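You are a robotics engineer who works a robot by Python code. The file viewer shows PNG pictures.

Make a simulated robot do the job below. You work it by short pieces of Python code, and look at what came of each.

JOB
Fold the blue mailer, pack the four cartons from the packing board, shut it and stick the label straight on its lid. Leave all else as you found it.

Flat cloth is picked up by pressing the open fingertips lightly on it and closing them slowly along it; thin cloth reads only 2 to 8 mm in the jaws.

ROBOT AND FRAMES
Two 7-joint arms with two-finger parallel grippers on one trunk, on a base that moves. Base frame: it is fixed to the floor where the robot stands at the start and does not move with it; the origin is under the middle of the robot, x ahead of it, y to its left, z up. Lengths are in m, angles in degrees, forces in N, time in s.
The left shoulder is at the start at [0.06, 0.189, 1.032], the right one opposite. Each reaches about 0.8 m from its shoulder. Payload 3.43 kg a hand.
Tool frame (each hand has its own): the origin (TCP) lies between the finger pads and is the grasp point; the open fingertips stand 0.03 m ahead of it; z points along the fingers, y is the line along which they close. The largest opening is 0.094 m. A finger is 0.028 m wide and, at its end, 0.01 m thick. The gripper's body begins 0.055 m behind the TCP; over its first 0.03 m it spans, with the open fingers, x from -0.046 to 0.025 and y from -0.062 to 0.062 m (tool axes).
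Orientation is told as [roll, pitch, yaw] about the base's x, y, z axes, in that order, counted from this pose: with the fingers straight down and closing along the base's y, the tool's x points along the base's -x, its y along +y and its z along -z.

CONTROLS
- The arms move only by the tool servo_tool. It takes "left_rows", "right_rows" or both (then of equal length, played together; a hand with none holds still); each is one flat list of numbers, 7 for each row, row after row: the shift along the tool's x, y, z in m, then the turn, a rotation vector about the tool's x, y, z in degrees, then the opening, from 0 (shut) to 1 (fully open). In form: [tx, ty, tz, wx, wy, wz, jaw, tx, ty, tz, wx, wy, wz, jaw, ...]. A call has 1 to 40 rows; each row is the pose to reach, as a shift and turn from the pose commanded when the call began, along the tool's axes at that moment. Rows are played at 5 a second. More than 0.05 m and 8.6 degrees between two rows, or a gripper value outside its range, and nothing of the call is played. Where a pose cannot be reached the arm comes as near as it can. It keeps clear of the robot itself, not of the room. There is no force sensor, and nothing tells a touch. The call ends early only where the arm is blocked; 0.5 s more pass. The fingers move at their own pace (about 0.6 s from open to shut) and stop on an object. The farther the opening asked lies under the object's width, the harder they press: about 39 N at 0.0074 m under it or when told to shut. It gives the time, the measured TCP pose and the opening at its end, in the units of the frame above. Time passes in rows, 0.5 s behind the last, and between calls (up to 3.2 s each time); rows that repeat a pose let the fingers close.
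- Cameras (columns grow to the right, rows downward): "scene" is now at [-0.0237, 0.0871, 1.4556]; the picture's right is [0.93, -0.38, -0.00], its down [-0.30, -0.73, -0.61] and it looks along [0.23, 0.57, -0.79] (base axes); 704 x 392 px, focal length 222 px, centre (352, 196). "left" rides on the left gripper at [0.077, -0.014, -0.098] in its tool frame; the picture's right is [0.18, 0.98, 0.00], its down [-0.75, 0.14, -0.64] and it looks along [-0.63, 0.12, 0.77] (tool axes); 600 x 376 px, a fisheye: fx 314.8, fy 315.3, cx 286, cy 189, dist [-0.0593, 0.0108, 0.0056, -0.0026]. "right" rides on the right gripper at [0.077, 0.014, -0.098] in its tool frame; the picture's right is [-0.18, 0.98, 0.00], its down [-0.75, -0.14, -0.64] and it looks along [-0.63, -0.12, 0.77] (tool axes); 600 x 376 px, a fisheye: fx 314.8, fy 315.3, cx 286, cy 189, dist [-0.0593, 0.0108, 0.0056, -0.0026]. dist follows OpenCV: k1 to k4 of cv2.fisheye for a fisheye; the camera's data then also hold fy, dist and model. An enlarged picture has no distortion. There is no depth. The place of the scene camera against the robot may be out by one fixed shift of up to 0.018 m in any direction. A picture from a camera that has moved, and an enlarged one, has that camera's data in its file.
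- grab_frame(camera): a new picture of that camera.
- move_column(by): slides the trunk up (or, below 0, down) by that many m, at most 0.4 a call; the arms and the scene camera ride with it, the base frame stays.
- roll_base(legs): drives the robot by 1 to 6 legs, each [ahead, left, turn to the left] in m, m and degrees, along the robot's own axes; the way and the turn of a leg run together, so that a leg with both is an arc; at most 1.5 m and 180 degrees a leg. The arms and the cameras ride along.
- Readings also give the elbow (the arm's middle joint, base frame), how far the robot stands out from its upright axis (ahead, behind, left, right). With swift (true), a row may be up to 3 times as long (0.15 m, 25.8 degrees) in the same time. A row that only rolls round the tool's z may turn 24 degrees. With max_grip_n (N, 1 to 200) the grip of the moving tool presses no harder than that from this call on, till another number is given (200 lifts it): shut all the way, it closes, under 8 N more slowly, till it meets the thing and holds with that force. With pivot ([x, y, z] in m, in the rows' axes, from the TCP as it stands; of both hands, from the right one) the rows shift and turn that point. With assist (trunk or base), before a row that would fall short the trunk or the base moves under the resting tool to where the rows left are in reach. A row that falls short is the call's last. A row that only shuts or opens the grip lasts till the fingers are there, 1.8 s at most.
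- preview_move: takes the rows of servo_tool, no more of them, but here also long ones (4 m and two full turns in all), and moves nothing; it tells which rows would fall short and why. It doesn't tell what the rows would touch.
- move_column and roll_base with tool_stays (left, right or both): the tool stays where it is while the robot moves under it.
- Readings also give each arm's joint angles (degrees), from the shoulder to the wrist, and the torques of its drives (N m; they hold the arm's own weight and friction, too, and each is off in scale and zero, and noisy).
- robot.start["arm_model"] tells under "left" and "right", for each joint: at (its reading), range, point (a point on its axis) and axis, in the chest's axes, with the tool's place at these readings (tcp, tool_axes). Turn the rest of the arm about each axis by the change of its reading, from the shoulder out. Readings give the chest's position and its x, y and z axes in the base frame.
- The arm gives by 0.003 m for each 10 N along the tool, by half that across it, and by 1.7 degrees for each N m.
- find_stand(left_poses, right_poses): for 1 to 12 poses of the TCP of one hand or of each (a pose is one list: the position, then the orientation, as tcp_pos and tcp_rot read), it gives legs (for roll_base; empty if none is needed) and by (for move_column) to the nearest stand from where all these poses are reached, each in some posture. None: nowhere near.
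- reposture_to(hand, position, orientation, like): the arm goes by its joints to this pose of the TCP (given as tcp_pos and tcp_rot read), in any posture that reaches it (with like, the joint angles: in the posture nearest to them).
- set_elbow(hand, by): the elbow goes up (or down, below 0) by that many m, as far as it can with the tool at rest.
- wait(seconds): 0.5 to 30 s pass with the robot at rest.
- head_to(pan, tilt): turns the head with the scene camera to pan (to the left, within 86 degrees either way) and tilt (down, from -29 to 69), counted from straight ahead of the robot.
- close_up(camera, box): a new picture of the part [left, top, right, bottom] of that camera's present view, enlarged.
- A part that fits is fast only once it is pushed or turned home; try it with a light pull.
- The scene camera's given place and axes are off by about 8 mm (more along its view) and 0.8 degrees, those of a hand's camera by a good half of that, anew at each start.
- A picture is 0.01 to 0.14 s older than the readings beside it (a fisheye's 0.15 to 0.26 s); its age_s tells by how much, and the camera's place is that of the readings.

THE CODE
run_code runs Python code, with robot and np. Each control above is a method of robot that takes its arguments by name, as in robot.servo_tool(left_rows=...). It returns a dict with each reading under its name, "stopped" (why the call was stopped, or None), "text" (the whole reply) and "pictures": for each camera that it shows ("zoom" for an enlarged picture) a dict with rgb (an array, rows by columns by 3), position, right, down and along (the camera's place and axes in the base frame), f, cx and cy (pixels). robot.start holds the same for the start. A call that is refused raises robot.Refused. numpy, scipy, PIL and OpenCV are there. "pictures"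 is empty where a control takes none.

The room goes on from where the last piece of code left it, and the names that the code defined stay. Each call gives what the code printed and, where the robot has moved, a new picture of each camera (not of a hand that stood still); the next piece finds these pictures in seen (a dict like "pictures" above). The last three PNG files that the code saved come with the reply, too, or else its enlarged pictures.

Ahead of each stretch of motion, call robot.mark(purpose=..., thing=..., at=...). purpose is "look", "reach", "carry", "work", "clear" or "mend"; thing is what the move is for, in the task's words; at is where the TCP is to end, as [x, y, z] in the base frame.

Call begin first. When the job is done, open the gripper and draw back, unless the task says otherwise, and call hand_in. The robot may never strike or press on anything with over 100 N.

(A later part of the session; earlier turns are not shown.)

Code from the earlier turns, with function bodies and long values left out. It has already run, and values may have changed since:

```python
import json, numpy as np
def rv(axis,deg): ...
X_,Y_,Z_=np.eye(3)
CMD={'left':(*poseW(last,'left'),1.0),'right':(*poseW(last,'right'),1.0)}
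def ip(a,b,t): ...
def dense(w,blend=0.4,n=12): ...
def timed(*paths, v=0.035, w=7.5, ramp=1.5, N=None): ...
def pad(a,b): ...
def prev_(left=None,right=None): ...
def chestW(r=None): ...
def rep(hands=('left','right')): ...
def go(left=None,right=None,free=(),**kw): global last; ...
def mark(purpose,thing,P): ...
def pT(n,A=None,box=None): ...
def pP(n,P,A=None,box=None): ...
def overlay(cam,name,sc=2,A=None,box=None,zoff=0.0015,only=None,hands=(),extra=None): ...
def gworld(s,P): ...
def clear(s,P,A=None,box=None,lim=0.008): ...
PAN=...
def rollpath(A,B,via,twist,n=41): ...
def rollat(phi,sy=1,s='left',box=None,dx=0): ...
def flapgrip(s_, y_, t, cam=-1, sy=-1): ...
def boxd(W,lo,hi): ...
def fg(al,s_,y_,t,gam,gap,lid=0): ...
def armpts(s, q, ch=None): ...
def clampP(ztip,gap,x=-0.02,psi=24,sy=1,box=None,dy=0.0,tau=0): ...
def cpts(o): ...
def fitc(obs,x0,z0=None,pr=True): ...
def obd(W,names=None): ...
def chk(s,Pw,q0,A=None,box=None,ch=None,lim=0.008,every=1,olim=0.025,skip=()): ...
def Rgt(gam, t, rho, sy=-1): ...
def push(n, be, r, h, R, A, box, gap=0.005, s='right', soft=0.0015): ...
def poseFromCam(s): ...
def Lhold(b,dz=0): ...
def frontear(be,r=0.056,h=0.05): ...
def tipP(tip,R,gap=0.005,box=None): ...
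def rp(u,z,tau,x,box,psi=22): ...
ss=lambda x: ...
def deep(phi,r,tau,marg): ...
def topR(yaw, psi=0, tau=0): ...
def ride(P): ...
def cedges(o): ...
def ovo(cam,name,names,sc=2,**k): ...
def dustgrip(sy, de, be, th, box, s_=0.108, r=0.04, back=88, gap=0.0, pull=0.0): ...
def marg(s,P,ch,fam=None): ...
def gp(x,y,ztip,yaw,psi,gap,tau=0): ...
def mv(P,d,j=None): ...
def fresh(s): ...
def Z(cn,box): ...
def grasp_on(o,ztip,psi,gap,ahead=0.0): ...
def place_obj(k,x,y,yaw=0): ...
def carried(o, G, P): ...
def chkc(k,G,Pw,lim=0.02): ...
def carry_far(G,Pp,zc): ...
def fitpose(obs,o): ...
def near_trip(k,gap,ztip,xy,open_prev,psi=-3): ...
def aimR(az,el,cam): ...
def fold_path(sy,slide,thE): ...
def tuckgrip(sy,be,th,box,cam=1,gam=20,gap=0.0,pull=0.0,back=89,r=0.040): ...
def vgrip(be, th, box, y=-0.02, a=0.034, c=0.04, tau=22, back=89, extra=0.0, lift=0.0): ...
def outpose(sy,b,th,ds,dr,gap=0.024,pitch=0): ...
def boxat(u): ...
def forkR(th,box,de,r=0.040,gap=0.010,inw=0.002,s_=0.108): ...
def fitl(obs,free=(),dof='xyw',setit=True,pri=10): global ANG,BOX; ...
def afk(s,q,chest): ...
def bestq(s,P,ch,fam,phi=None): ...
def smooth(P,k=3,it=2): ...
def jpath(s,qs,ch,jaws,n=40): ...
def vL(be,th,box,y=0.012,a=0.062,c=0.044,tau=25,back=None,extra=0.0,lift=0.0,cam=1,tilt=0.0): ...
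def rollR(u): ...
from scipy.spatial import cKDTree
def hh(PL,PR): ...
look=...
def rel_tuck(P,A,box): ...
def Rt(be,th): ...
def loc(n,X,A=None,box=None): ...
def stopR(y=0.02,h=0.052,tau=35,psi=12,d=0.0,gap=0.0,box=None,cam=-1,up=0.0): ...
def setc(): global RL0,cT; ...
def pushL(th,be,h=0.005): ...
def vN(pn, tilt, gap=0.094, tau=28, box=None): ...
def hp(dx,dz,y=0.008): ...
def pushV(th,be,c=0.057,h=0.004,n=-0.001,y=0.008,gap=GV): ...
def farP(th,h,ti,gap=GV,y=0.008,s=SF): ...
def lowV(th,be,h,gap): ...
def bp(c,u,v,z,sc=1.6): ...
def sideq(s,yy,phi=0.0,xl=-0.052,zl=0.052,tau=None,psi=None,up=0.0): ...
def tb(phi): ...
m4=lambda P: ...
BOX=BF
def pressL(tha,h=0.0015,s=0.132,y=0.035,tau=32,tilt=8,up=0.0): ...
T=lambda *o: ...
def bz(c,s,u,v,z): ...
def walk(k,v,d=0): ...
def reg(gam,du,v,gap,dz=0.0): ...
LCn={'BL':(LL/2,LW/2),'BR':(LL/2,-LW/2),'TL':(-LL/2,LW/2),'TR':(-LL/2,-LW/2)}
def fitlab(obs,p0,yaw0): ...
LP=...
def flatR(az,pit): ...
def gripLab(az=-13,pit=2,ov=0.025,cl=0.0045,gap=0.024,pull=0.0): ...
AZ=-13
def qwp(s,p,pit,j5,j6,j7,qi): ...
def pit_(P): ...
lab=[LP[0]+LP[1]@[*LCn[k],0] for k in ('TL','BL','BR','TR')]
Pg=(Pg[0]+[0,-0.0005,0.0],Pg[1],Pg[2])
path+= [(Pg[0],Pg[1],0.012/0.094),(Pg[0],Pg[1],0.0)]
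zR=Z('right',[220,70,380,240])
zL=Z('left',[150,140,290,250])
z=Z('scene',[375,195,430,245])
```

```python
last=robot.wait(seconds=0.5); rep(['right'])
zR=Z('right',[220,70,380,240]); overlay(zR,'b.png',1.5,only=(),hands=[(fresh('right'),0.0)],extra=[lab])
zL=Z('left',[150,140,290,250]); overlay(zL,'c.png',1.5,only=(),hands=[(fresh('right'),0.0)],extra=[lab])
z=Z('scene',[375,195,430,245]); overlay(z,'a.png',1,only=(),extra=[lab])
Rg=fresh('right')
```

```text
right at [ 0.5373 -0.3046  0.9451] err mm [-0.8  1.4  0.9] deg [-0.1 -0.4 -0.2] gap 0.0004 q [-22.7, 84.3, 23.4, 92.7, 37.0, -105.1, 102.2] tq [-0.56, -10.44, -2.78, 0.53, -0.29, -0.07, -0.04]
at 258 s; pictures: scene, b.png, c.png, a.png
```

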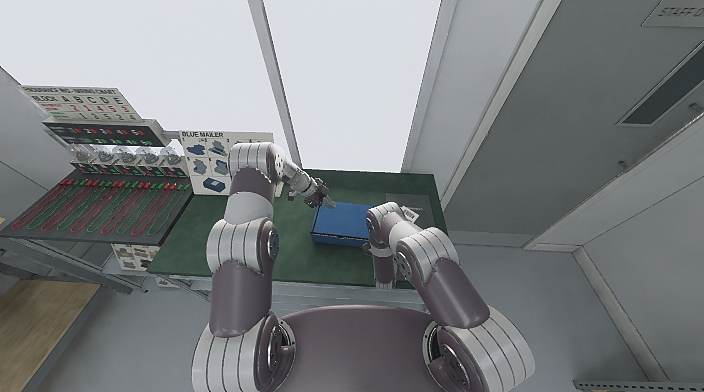

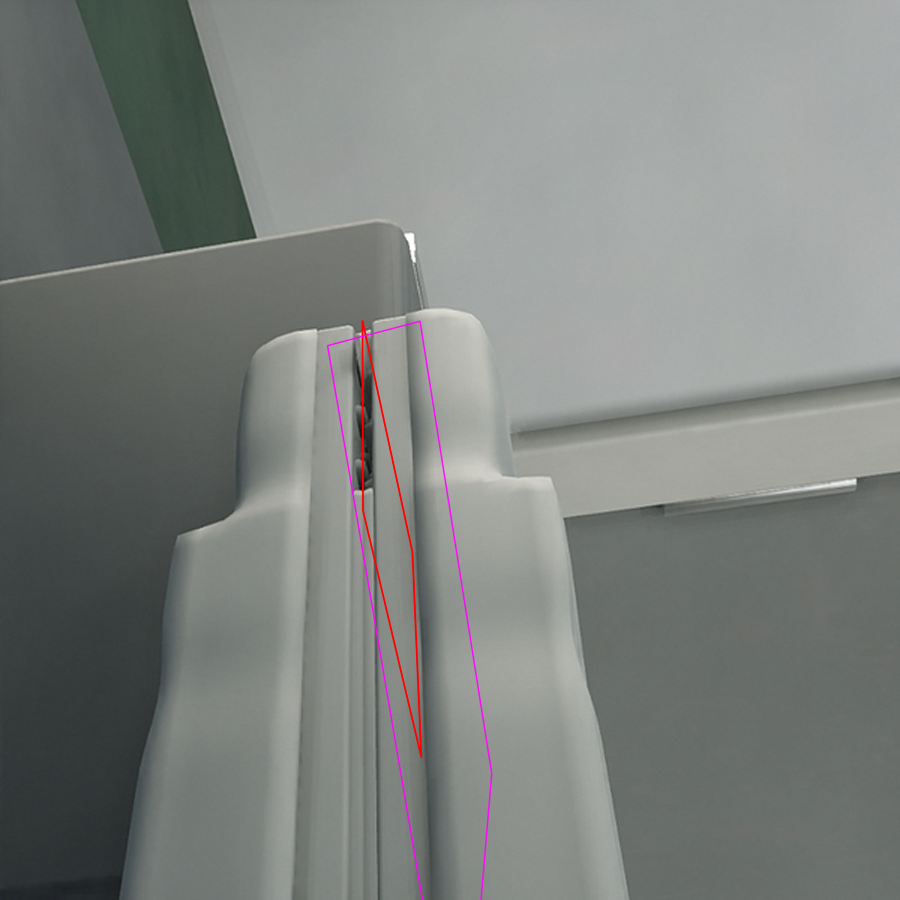

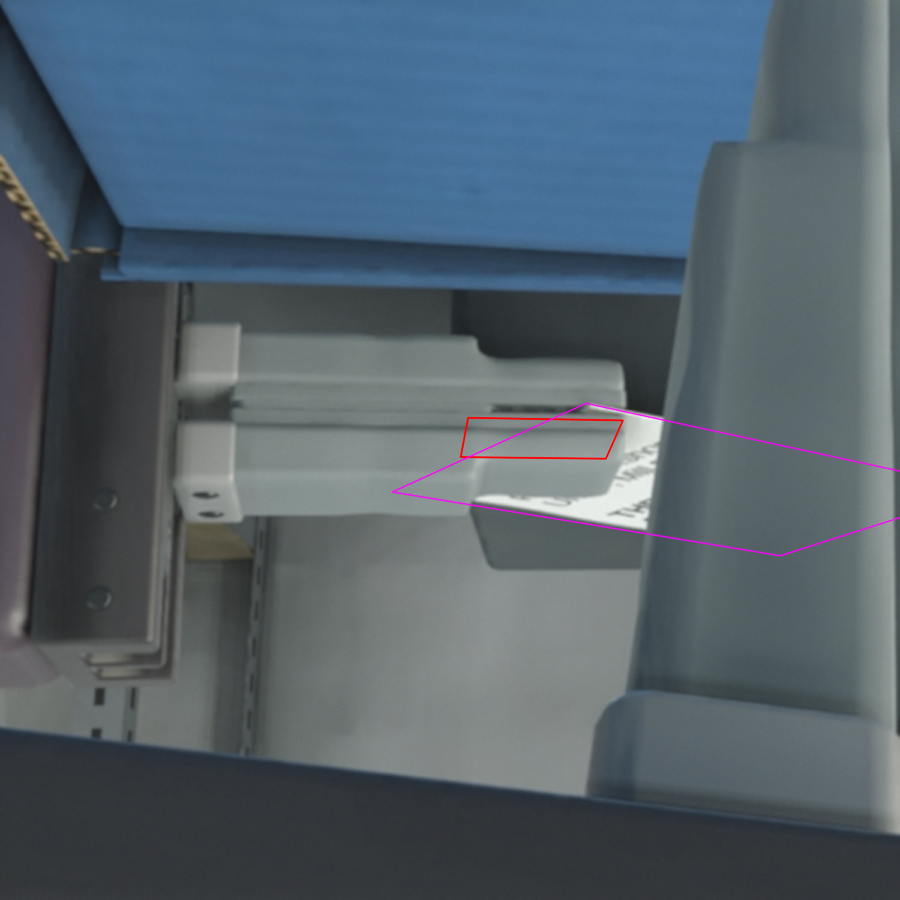

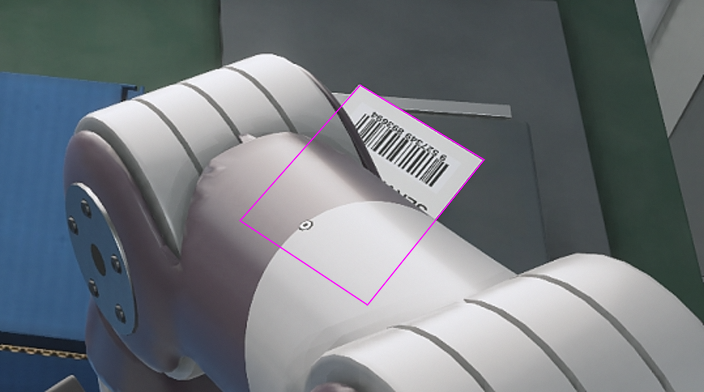

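```python
LHp=(Rg[1].T@(LP[0]+[0,0,0.0012]-Rg[0]),Rg[1].T@LP[1]); print(LHp)
lidc=pP('lid',[[0.159+s,0,-0.0015] for s in (0,0.08,0.159)]); print(lidc,[(BOX[1].T@(p-BOX[0])).round(4) for p in lidc]); print(PAN['lid'])
def handFor(cx=0.0,cy=-0.020,yaw=0.0,pit=8,hT=0.0135,LH_=None,jaw=0.0):
    # label pitched about its width axis (far end down); hT = height of the label over the lid at the fingertips' line (x=-0.035 in the label)
    LH_=LH_ or LHp; Rl=BOX[1]@rv(Z_,yaw)@rv(Y_,pit); c=BOX[0]+BOX[1]@[cx,cy,0]
    xg=-0.035; g=c+BOX[1]@rv(Z_,yaw)@[xg,0,0]; g[2]=zlid(g)+hT; pl=g-Rl@[xg,0,0]
    R=Rl@LH_[1].T; return (pl-R@LH_[0],R,jaw)
def zlid(p):
    t,R=pT('lid'); n=R[:,2]; o=t+R@[0.2,0,-0.0015]; return o[2]-(n[0]*(p[0]-o[0])+n[1]*(p[1]-o[1]))/n[2]
for pit,hT in((8,0.0135),(10,0.015),(3,0.035)):
    P=handFor(pit=pit,hT=hT); print(pit,P[0],P[1][:,2].round(3),P[1][:,0].round(3),marg('right',P,chestW(),-1),clear('right',P,lim=0.03),hh(CMD['left'],P))
    print(bestq('right',P,chestW(),-1).round())
```

```text
(array([-0.0446, -0.0005,  0.055 ]), array([[-0.4692,  0.883 ,  0.0078],
       [ 0.0192,  0.0014,  0.9998],
       [ 0.8829,  0.4693, -0.0176]]))
[[ 0.6646 -0.129   0.9429]
 [ 0.5853 -0.1189  0.9401]
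 [ 0.507  -0.1089  0.9373]] [array([ 0.0765, -0.    ,  0.0817]), array([-0.0034, -0.    ,  0.0789]), array([-0.0824, -0.    ,  0.0761])]
('back', [np.float64(0.15904000000000001), np.float64(0.0), np.float64(0.0)], array([-0., -1., -0.]), [(0.15904000000000001, -0.11182500000000001), (0.312116, -0.11182500000000001), (0.312116, 0.11182500000000001), (0.15904000000000001, 0.11182500000000001)])
8 [ 0.5195 -0.117   0.9591] [ 0.924  0.355 -0.14 ] [-0.348  0.935  0.073] (29, [15, -86, 95]) f+/front:21.0 f+/lid:14.9 f+/tuck:22.4 f-/front:5.0 f-/lid:3.8 f-/tuck:6.4 body/front:17.8 body/lid:28.1 body/tuck:28.1 0.063822738419172
[-37.  55.  66.  63.  15. -86.  95.]
10 [ 0.5198 -0.117   0.9617] [ 0.919  0.356 -0.171] [-0.345  0.934  0.089] (29, [15, -84, 96]) f+/front:24.2 f+/lid:16.4 f+/tuck:25.2 f-/front:8.2 f-/lid:6.2 f-/tuck:9.2 body/front:19.5 body/lid:29.7 body/tuck:29.7 0.06253806086488652
[-37.  53.  65.  65.  15. -84.  96.]
3 [ 0.5191 -0.1169  0.9776] [ 0.933  0.354 -0.064] [-0.352  0.935  0.032] (24, [16, -90, 93]) f-/front:22.1 f-/lid:22.9 f-/tuck:24.4 body/front:20.7 0.057002184260167725
[-37.  54.  67.  63.  16. -90.  93.]
at 258 s; pictures: none, as the robot has not moved
```

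```python
P0=CMD['right']; P1=(P0[0]+[-0.006,0.004,0.05],P0[1],0.0)
Ph=handFor(pit=3,hT=0.04)
mark('carry','label',handFor())
go(None,timed(dense([P0,P1]),v=0.011,w=5))
last=robot.wait(seconds=0.5)
def labw(P,LH_=None):
    LH_=LH_ or LHp; p=P[0]+P[1]@LH_[0]; R=P[1]@LH_[1]; return [p+R@[*LCn[k],0] for k in ('TL','BL','BR','TR')]
Rn=fresh('right'); lab=labw(Rn)
zR=Z('right',[200,60,400,260]); overlay(zR,'b.png',1.5,only=(),hands=[(Rn,0.0)],extra=[lab])
zL=Z('left',[150,150,330,290]); overlay(zL,'c.png',1.5,only=(),hands=[(Rn,0.0)],extra=[lab])
z=Z('scene',[375,190,435,245]); overlay(z,'a.png',1,only=(),extra=[lab])
```

```text
t 259.5 rows 7 chest [ 0.0603 -0.1577  1.2808 -0.5   ]
right at [ 0.5307 -0.2997  0.9936] err mm [-1.4  2.3 -0.6] deg [-0.1  0.1 -0.2] gap 0.0004 q [-24.3, 76.7, 20.6, 106.1, 39.0, -106.5, 104.5] tq [-0.04, -11.62, -3.51, 0.11, 0.16, -1.38, -0.04]
at 260 s; pictures: scene, right, b.png, c.png, a.png
```

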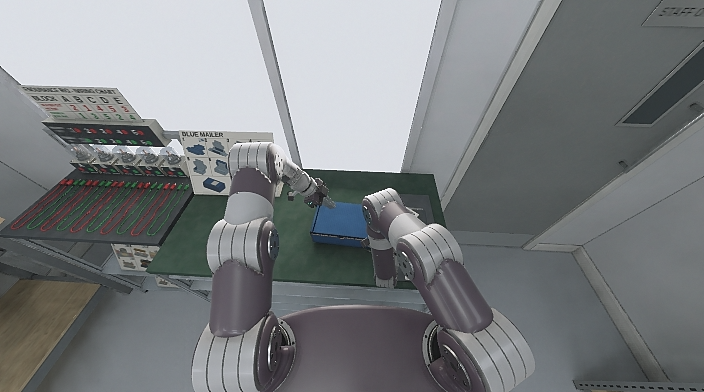

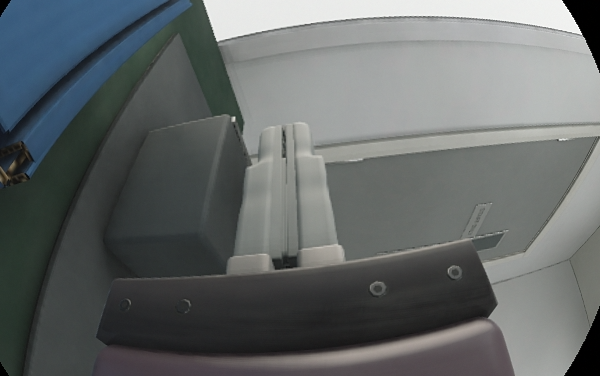

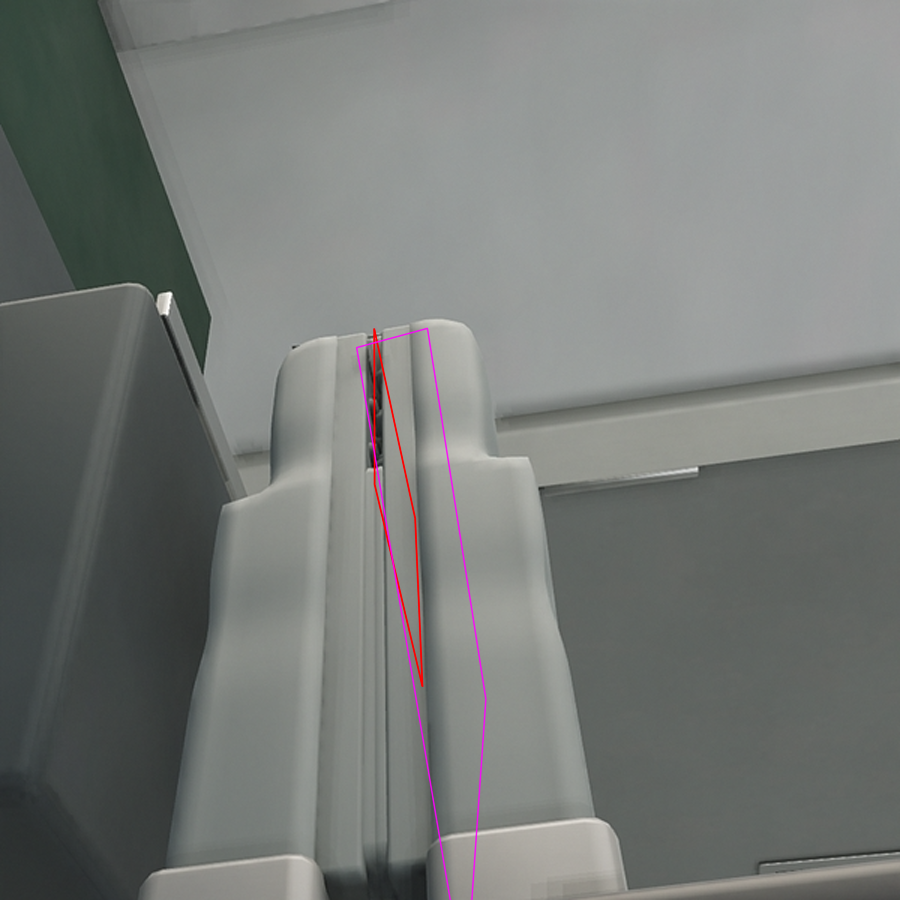

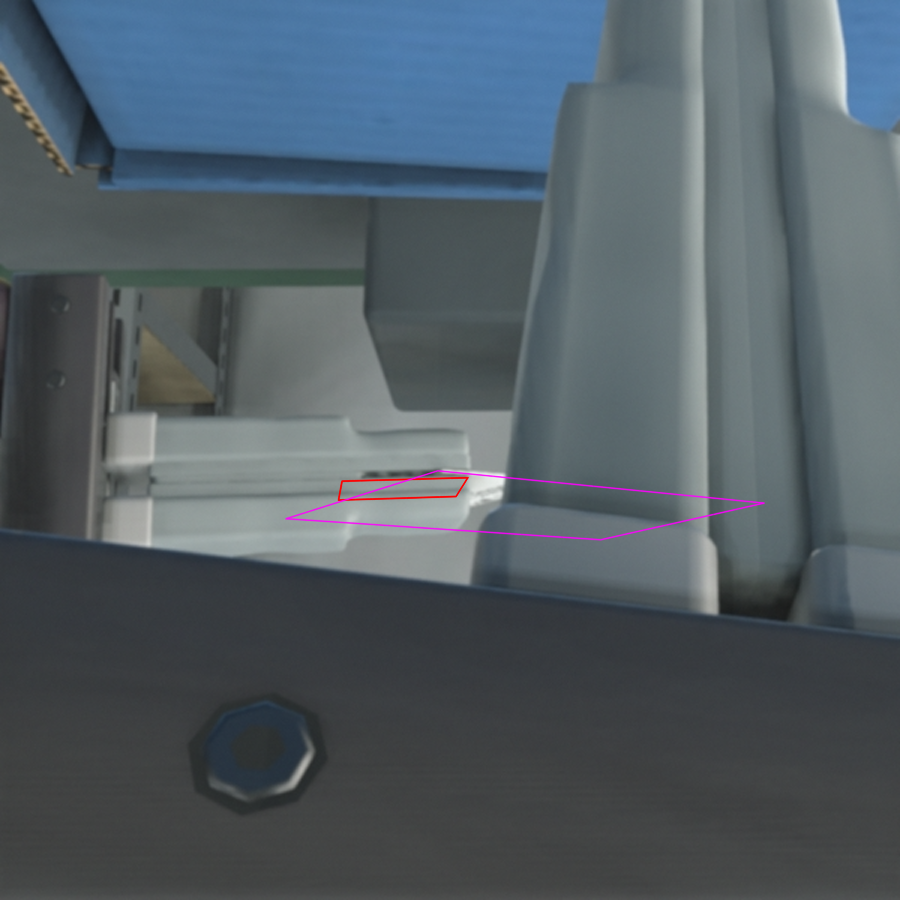

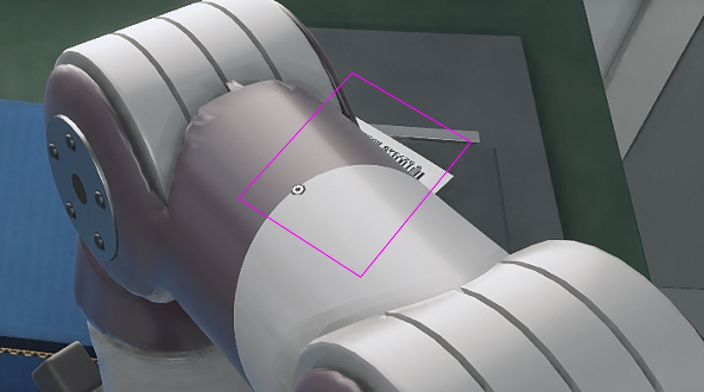

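```python
# label plane = pad plane
ey=np.array([0,1.,0]); ex=LHp[1][:,0].copy(); ex[1]=0; ex/=np.linalg.norm(ex); LHp=(np.array([LHp[0][0],0,LHp[0][2]]),np.stack([ex,np.cross(ey,ex),ey],1)); print(LHp)
Ph=handFor(pit=0,hT=0.048)
Pm=ip(CMD['right'],Ph,0.45); Pm=(Pm[0]+[-0.008,0,0.025],Pm[1],0.0)
PRt=timed(dense([CMD['right'],Pm,Ph],0.5),v=0.02,w=4,ramp=2.5); print(len(PRt))
for i,P in enumerate(PRt):
    print(i,P[0].round(3),clear('right',P,lim=0.025),round(hh(CMD['left'],P),3),np.round(min(np.linalg.norm(x-(CMD['left'][0]+0.03*CMD['left'][1][:,2])) for x in np.linspace(*labw(P)[:2],10)),3))
r=prev_(None,PRt)
cL=look('left','c.png',only=('lid',),sc=2); overlay(cL,'c.png',2,only=('lid',),extra=[labw(Ph),labw(handFor(pit=-2,hT=0))],hands=[(Ph,0)])
```

```text
(array([-0.0446,  0.    ,  0.055 ]), array([[-0.4693,  0.883 ,  0.    ],
       [ 0.    , -0.    ,  1.    ],
       [ 0.883 ,  0.4693,  0.    ]]))
13
0 [ 0.532 -0.299  0.995]  0.171 0.223
1 [ 0.53  -0.288  0.998]  0.169 0.213
2 [ 0.527 -0.271  1.002] body/front:20.2 body/feR:22.2 body/outR:22.5 0.166 0.196
3 [ 0.524 -0.254  1.007] body/front:23.5 0.163 0.18
4 [ 0.522 -0.236  1.009]  0.148 0.164
5 [ 0.52  -0.218  1.01 ]  0.13 0.148
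6 [ 0.519 -0.2    1.008]  0.113 0.13
7 [ 0.519 -0.183  1.005] body/front:24.6 0.097 0.111
8 [ 0.519 -0.165  1.001] body/front:22.1 0.083 0.091
9 [ 0.519 -0.148  0.996] body/front:19.9 0.07 0.071
10 [ 0.519 -0.131  0.991] body/front:18.6 0.061 0.049
11 [ 0.519 -0.12   0.988] body/front:18.4 0.058 0.037
12 [ 0.519 -0.117  0.987] body/front:18.1 0.056 0.032
preview: every row is in reach
at 260 s; pictures: scene, c.png
```

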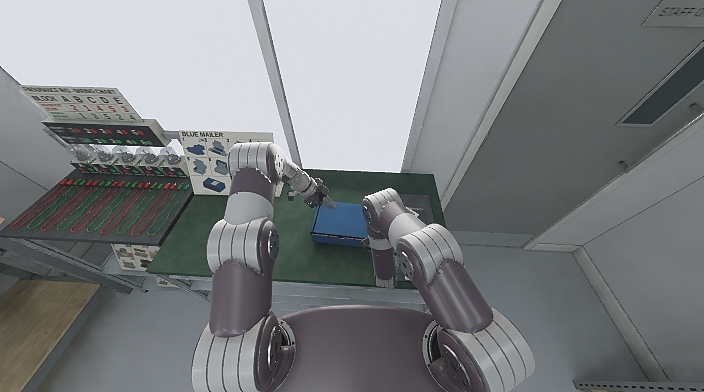

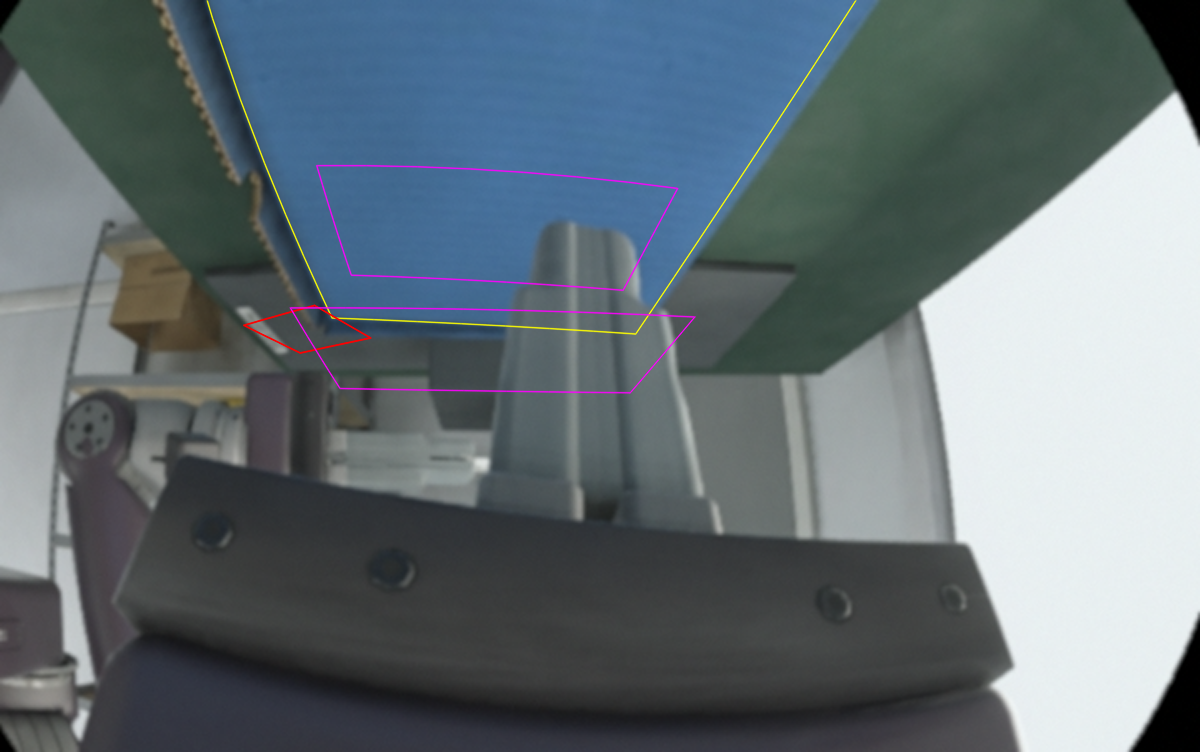

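```python
go(None,PRt)
last=robot.wait(seconds=0.8)
Rn=fresh('right'); lab=labw(Rn)
zS=Z('scene',[305,180,395,260]); overlay(zS,'a.png',2,only=('lid',),extra=[lab])
zL=Z('left',[110,40,390,240]); overlay(zL,'c.png',2,only=('lid',),hands=[(Rn,0.0)],extra=[lab])
cR=look('right','b.png',only=('lid',),sc=2)
```

```text
t 263.6 rows 13 chest [ 0.06   -0.1572  1.2808 -0.5   ]
right at [ 0.5182 -0.115   0.9875] err mm [-0.7  1.9  0.5] deg [-0.2  0.  -0. ] gap 0.0004 q [-38.0, 78.4, 20.0, 98.6, 17.8, -106.2, 94.9] tq [0.12, -13.31, -3.9, 0.04, -0.03, -1.36, -0.03]
at 264 s; pictures: scene, right, a.png, c.png, b.png
```

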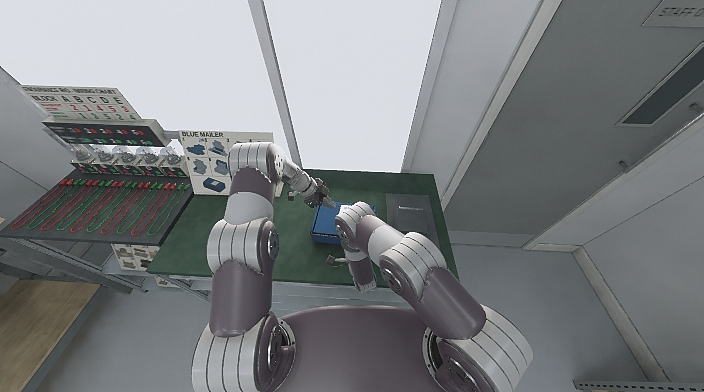

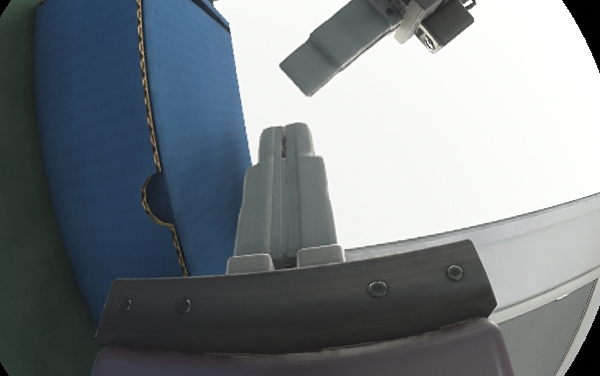

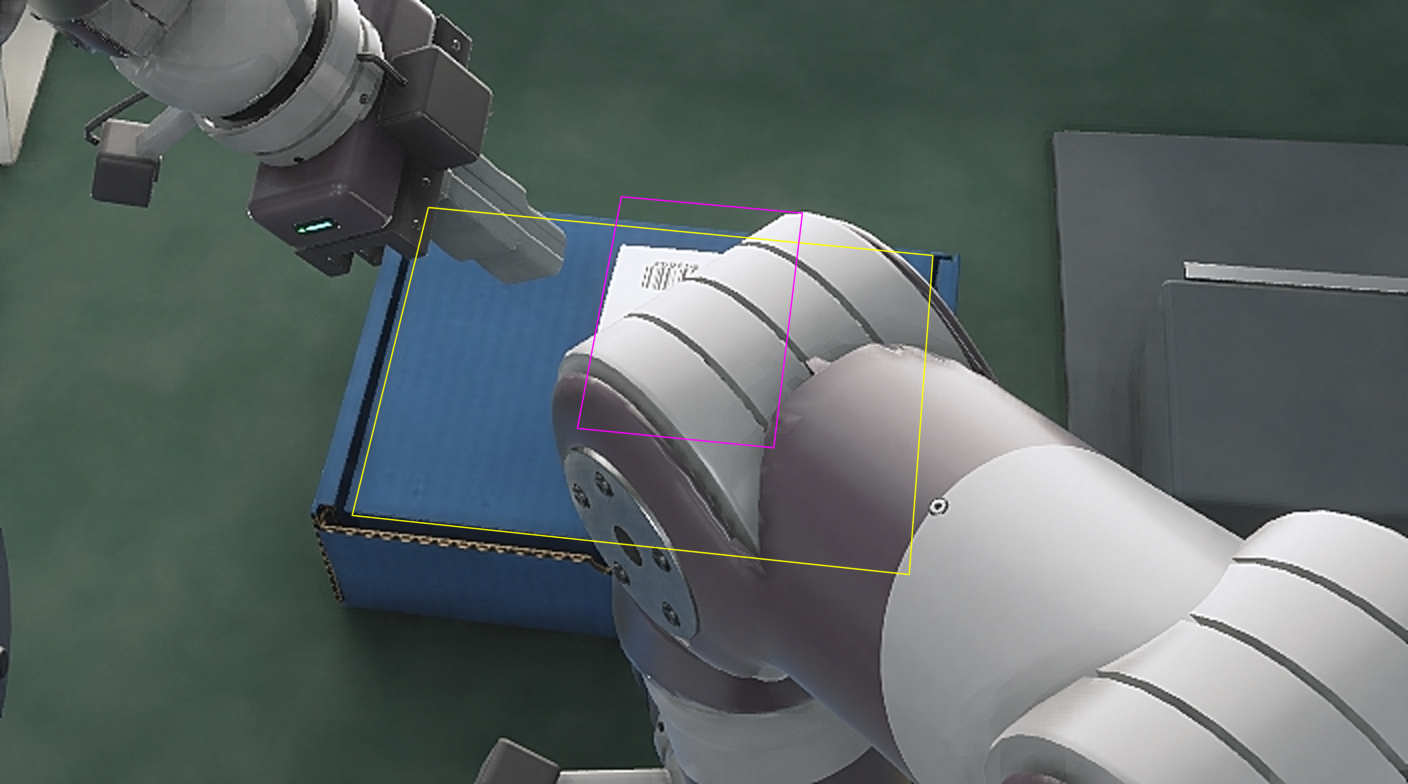

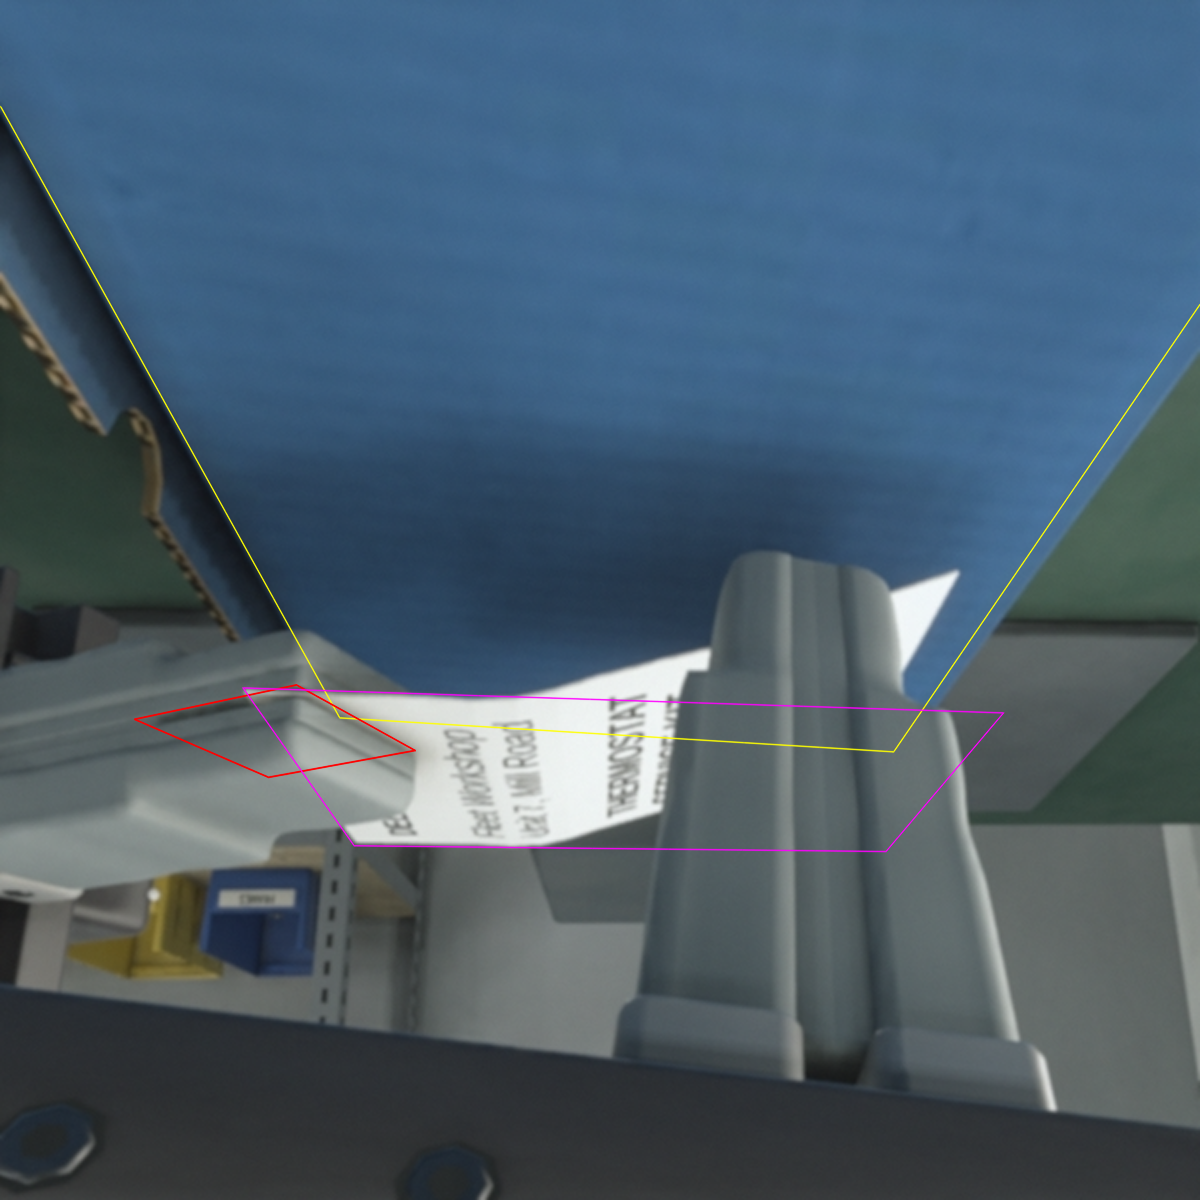

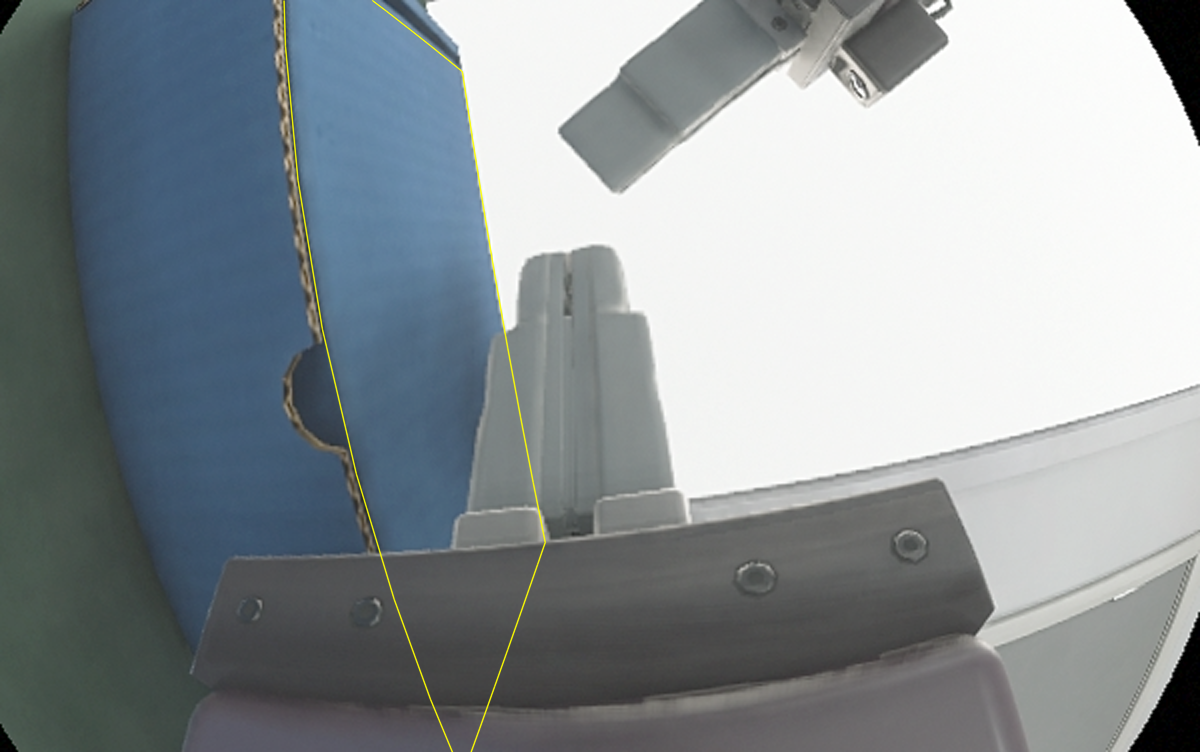

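```python
BL=T((zS,2,622,245),(zL,2,959,571)); print('BL',BL)
bl=lambda p:(BOX[1].T@(np.asarray(p)-BOX[0])).round(4)
print('model',[bl(p) for p in lab])
try: print(bl(BL[0] if isinstance(BL,tuple) else BL))
except Exception as e: print(e)
zt=lab[3][2]
print('TR',bl(bz(zL,2,355,845,zt)),'hingeR',bl(bz(zL,2,541,846,zt)),'hingeL',bl(bz(zL,2,515,696,zt)))
zL2=Z('left',[130,130,290,210]); overlay(zL2,'c.png',2,only=(),extra=[lab])
zS2=Z('scene',[325,195,365,225]); overlay(zS2,'a.png',1.5,only=('lid',))
```

```text
BL (array([ 0.6423, -0.1058,  0.9606]), [0.0005271486970046396, 0.0005271486970046922])
model [array([-0.0572,  0.0207,  0.1256]), array([0.0568, 0.0206, 0.1254]), array([ 0.0568, -0.0554,  0.1259]), array([-0.0572, -0.0553,  0.1261])]
[0.0514 0.0202 0.0994]
TR [-0.0569 -0.0551  0.1261] hingeR [-0.019  -0.0541  0.1261] hingeL [-0.0191  0.0221  0.1261]
at 264 s; pictures: c.png, a.png
```

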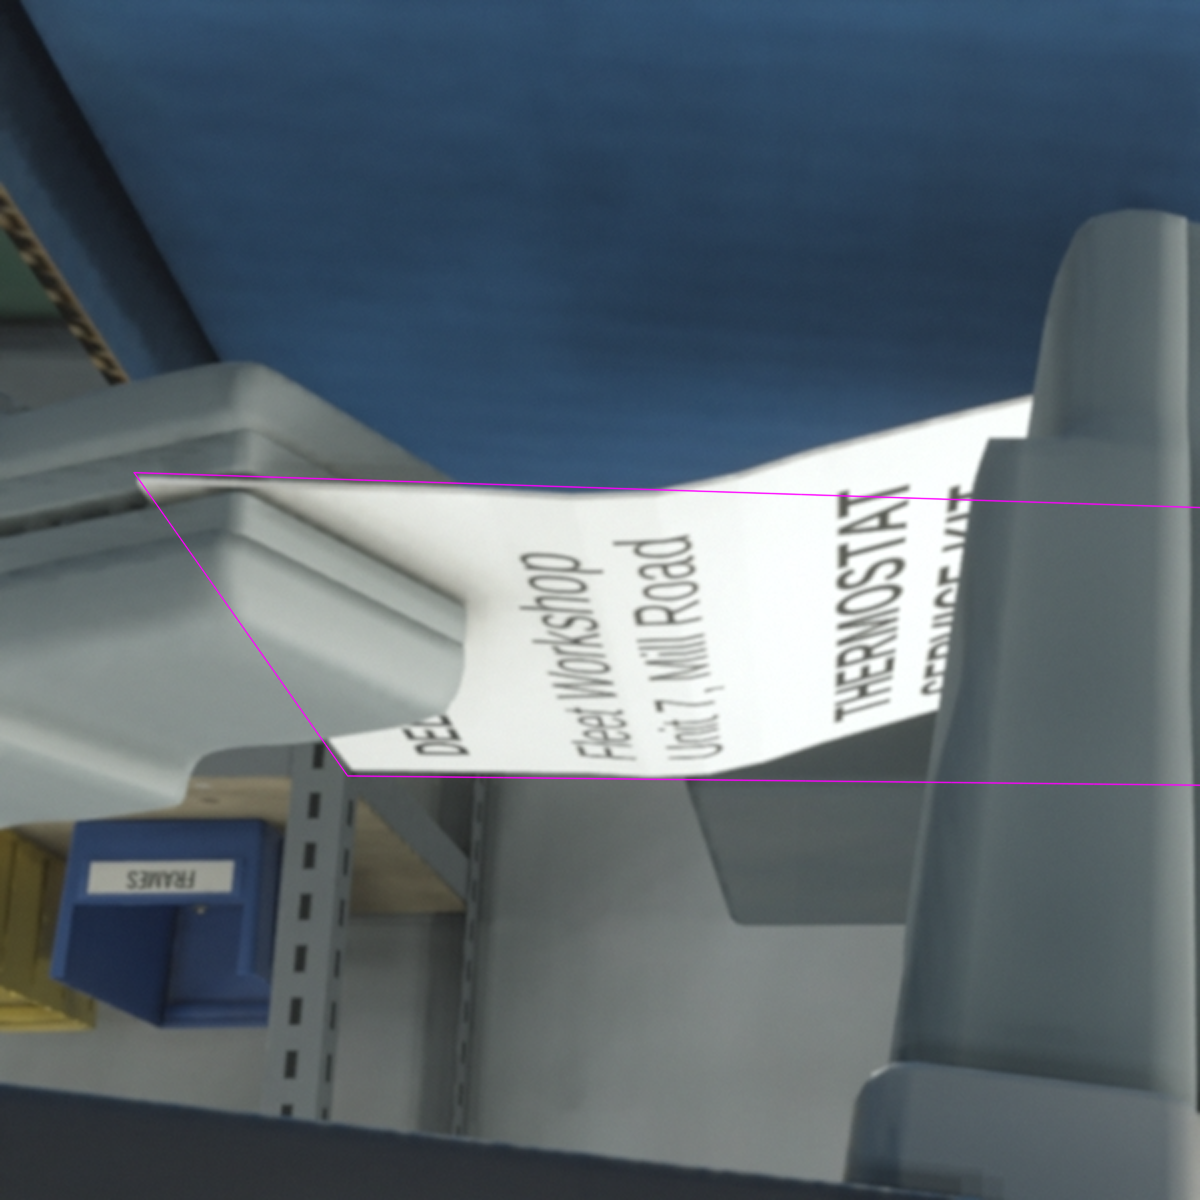

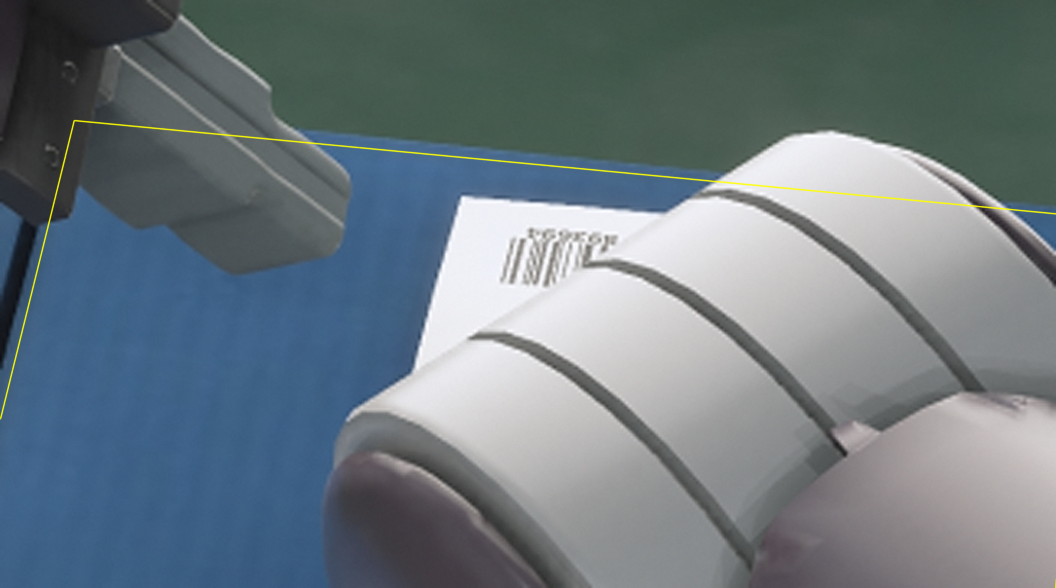

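```python
def tapL(x,y,up,tau=32): return pressL(92,s=0.0765-x,y=y,tau=tau,tilt=2,up=up)
Pa=handFor(cx=0.0055,cy=-0.022,pit=1,hT=0.030); Pb=handFor(cx=0.0025,cy=-0.022,pit=6,hT=0.0150)
for P in (Pa,Pb): print(P[0],clear('right',P,lim=0.02))
La=tapL(0.036,-0.020,0.03); Lb=tapL(0.036,-0.020,0.010)
for P in (La,Lb,tapL(0.036,-0.02,-0.003),tapL(0,-0.02,-0.003),tapL(-0.038,-0.02,-0.003),tapL(-0.038,-0.045,-0.003),tapL(0.036,-0.045,-0.003)): print(P[0],marg('left',P,chestW(),-1),clear('left',P,lim=0.01),round(hh(P,Pb),3))
PRt=timed(dense([CMD['right'],Pa,Pb],0.3),v=0.006,w=2); print(len(PRt))
PLt=[CMD['left']]*2+timed(dense([CMD['left'],La,Lb],0.4),v=0.016,w=3); print(len(PLt))
for a,b in zip(*pad(PLt,PRt)):
    G=np.vstack([gworld('left',a)[k] for k in('f+','f-')]); lw=labw(b); Lg=np.array([lw[0]+(lw[1]-lw[0])*u+(lw[3]-lw[0])*v for u in np.linspace(0,1,20) for v in np.linspace(0,1,14)])
    print(a[0].round(3),b[0].round(3),round(hh(a,b),3),round(cKDTree(Lg).query(G)[0].min(),3))
r=prev_(PLt,PRt)
```

```text
[ 0.5241 -0.1196  0.9698] f-/front:13.6 f-/lid:15.3 f-/tuck:16.5 body/front:13.3
[ 0.5213 -0.1192  0.9577] f+/front:19.1 f+/lid:15.2 f-/front:3.1 f-/lid:2.7 f-/tuck:5.0 body/front:14.2
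[ 0.6215 -0.1379  1.0033] (28, [-136, -50, 57])  0.06
[ 0.6215 -0.1379  0.9833] (29, [-135, -48, 56]) f+/lid:8.9 f-/lid:8.9 0.053
[ 0.6215 -0.1379  0.9703] (29, [-135, -48, 56]) f+/lid:-1.5 f-/lid:-1.5 0.049
[ 0.5858 -0.1334  0.969 ] (35, [-129, -43, 47]) f+/lid:-1.5 f-/lid:-1.5 0.016
[ 0.5482 -0.1286  0.9677] (42, [-121, -38, 37]) f+/lid:-1.5 f-/lid:-1.5 0.0
[ 0.545  -0.1534  0.9677] (42, [-119, -37, 38]) f+/lid:-1.5 f-/lid:-1.5 0.001
[ 0.6184 -0.1627  0.9703] (30, [-134, -47, 57]) f+/lid:-1.5 f-/lid:-1.5 0.043
7
10
[ 0.609 -0.056  1.017] [ 0.519 -0.117  0.985] 0.056 0.024
[ 0.609 -0.056  1.017] [ 0.521 -0.118  0.98 ] 0.055 0.028
[ 0.61  -0.061  1.016] [ 0.523 -0.119  0.974] 0.054 0.029
[ 0.612 -0.075  1.014] [ 0.524 -0.119  0.969] 0.051 0.026
[ 0.614 -0.09   1.011] [ 0.523 -0.119  0.964] 0.051 0.023
[ 0.616 -0.104  1.009] [ 0.522 -0.119  0.959] 0.054 0.024
[ 0.619 -0.119  1.006] [ 0.521 -0.119  0.958] 0.056 0.024
[ 0.621 -0.133  1.001] [ 0.521 -0.119  0.958] 0.058 0.02
[ 0.622 -0.138  0.988] [ 0.521 -0.119  0.958] 0.054 0.007
[ 0.622 -0.138  0.983] [ 0.521 -0.119  0.958] 0.053 0.003
preview: every row is in reach
at 264 s; pictures: scene
```

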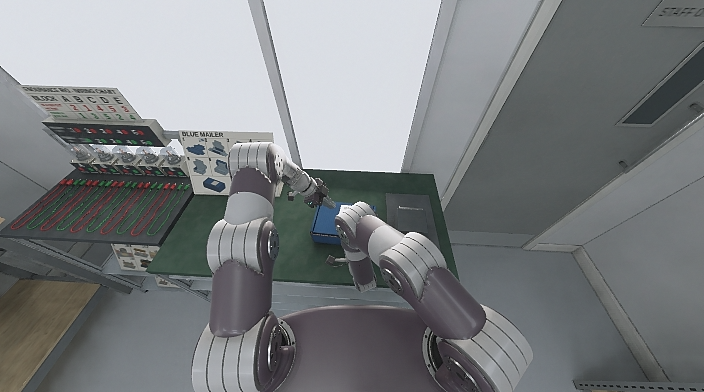

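```python
mark('carry','label',Pb)
go(PLt,PRt)
last=robot.wait(seconds=0.5)
Rn=fresh('right'); lab=labw(Rn)
tgt=[BOX[0]+BOX[1]@[x,y-0.02,0] for x,y in ((-.057,.038),(.057,.038),(.057,-.038),(-.057,-.038))]; tgt=[np.r_[p[:2],zlid(p)] for p in tgt]
zS=Z('scene',[315,190,385,255]); overlay(zS,'a.png',1.5,only=('lid',),extra=[tgt])
cL=look('left','c.png',only=('lid',),sc=2); overlay(cL,'c.png',2,only=('lid',),extra=[tgt])
cR=look('right','b.png',only=('lid',),sc=2)
```

```text
t 266.7 rows 10 chest [ 0.0602 -0.1576  1.2808 -0.5   ]
left at [ 0.6234 -0.1376  0.9833] err mm [1.8 0.4 0. ] deg [-0.2 -0.  -0. ] gap 0.0 q [-6.3, 73.3, -1.9, 69.1, -134.3, -48.1, 54.7] tq [0.19, -17.57, -9.25, -3.67, 0.44, -0.32, -0.1]
right at [ 0.5221 -0.1171  0.957 ] err mm [ 0.8  2.2 -0.7] deg [ 0.1  0.  -0.1] gap 0.0004 q [-37.2, 80.5, 19.6, 96.4, 16.4, -100.7, 97.4] tq [0.1, -12.71, -3.91, -0.03, 0.01, -1.35, -0.02]
at 267 s; pictures: scene, right, left, a.png, c.png, b.png
```

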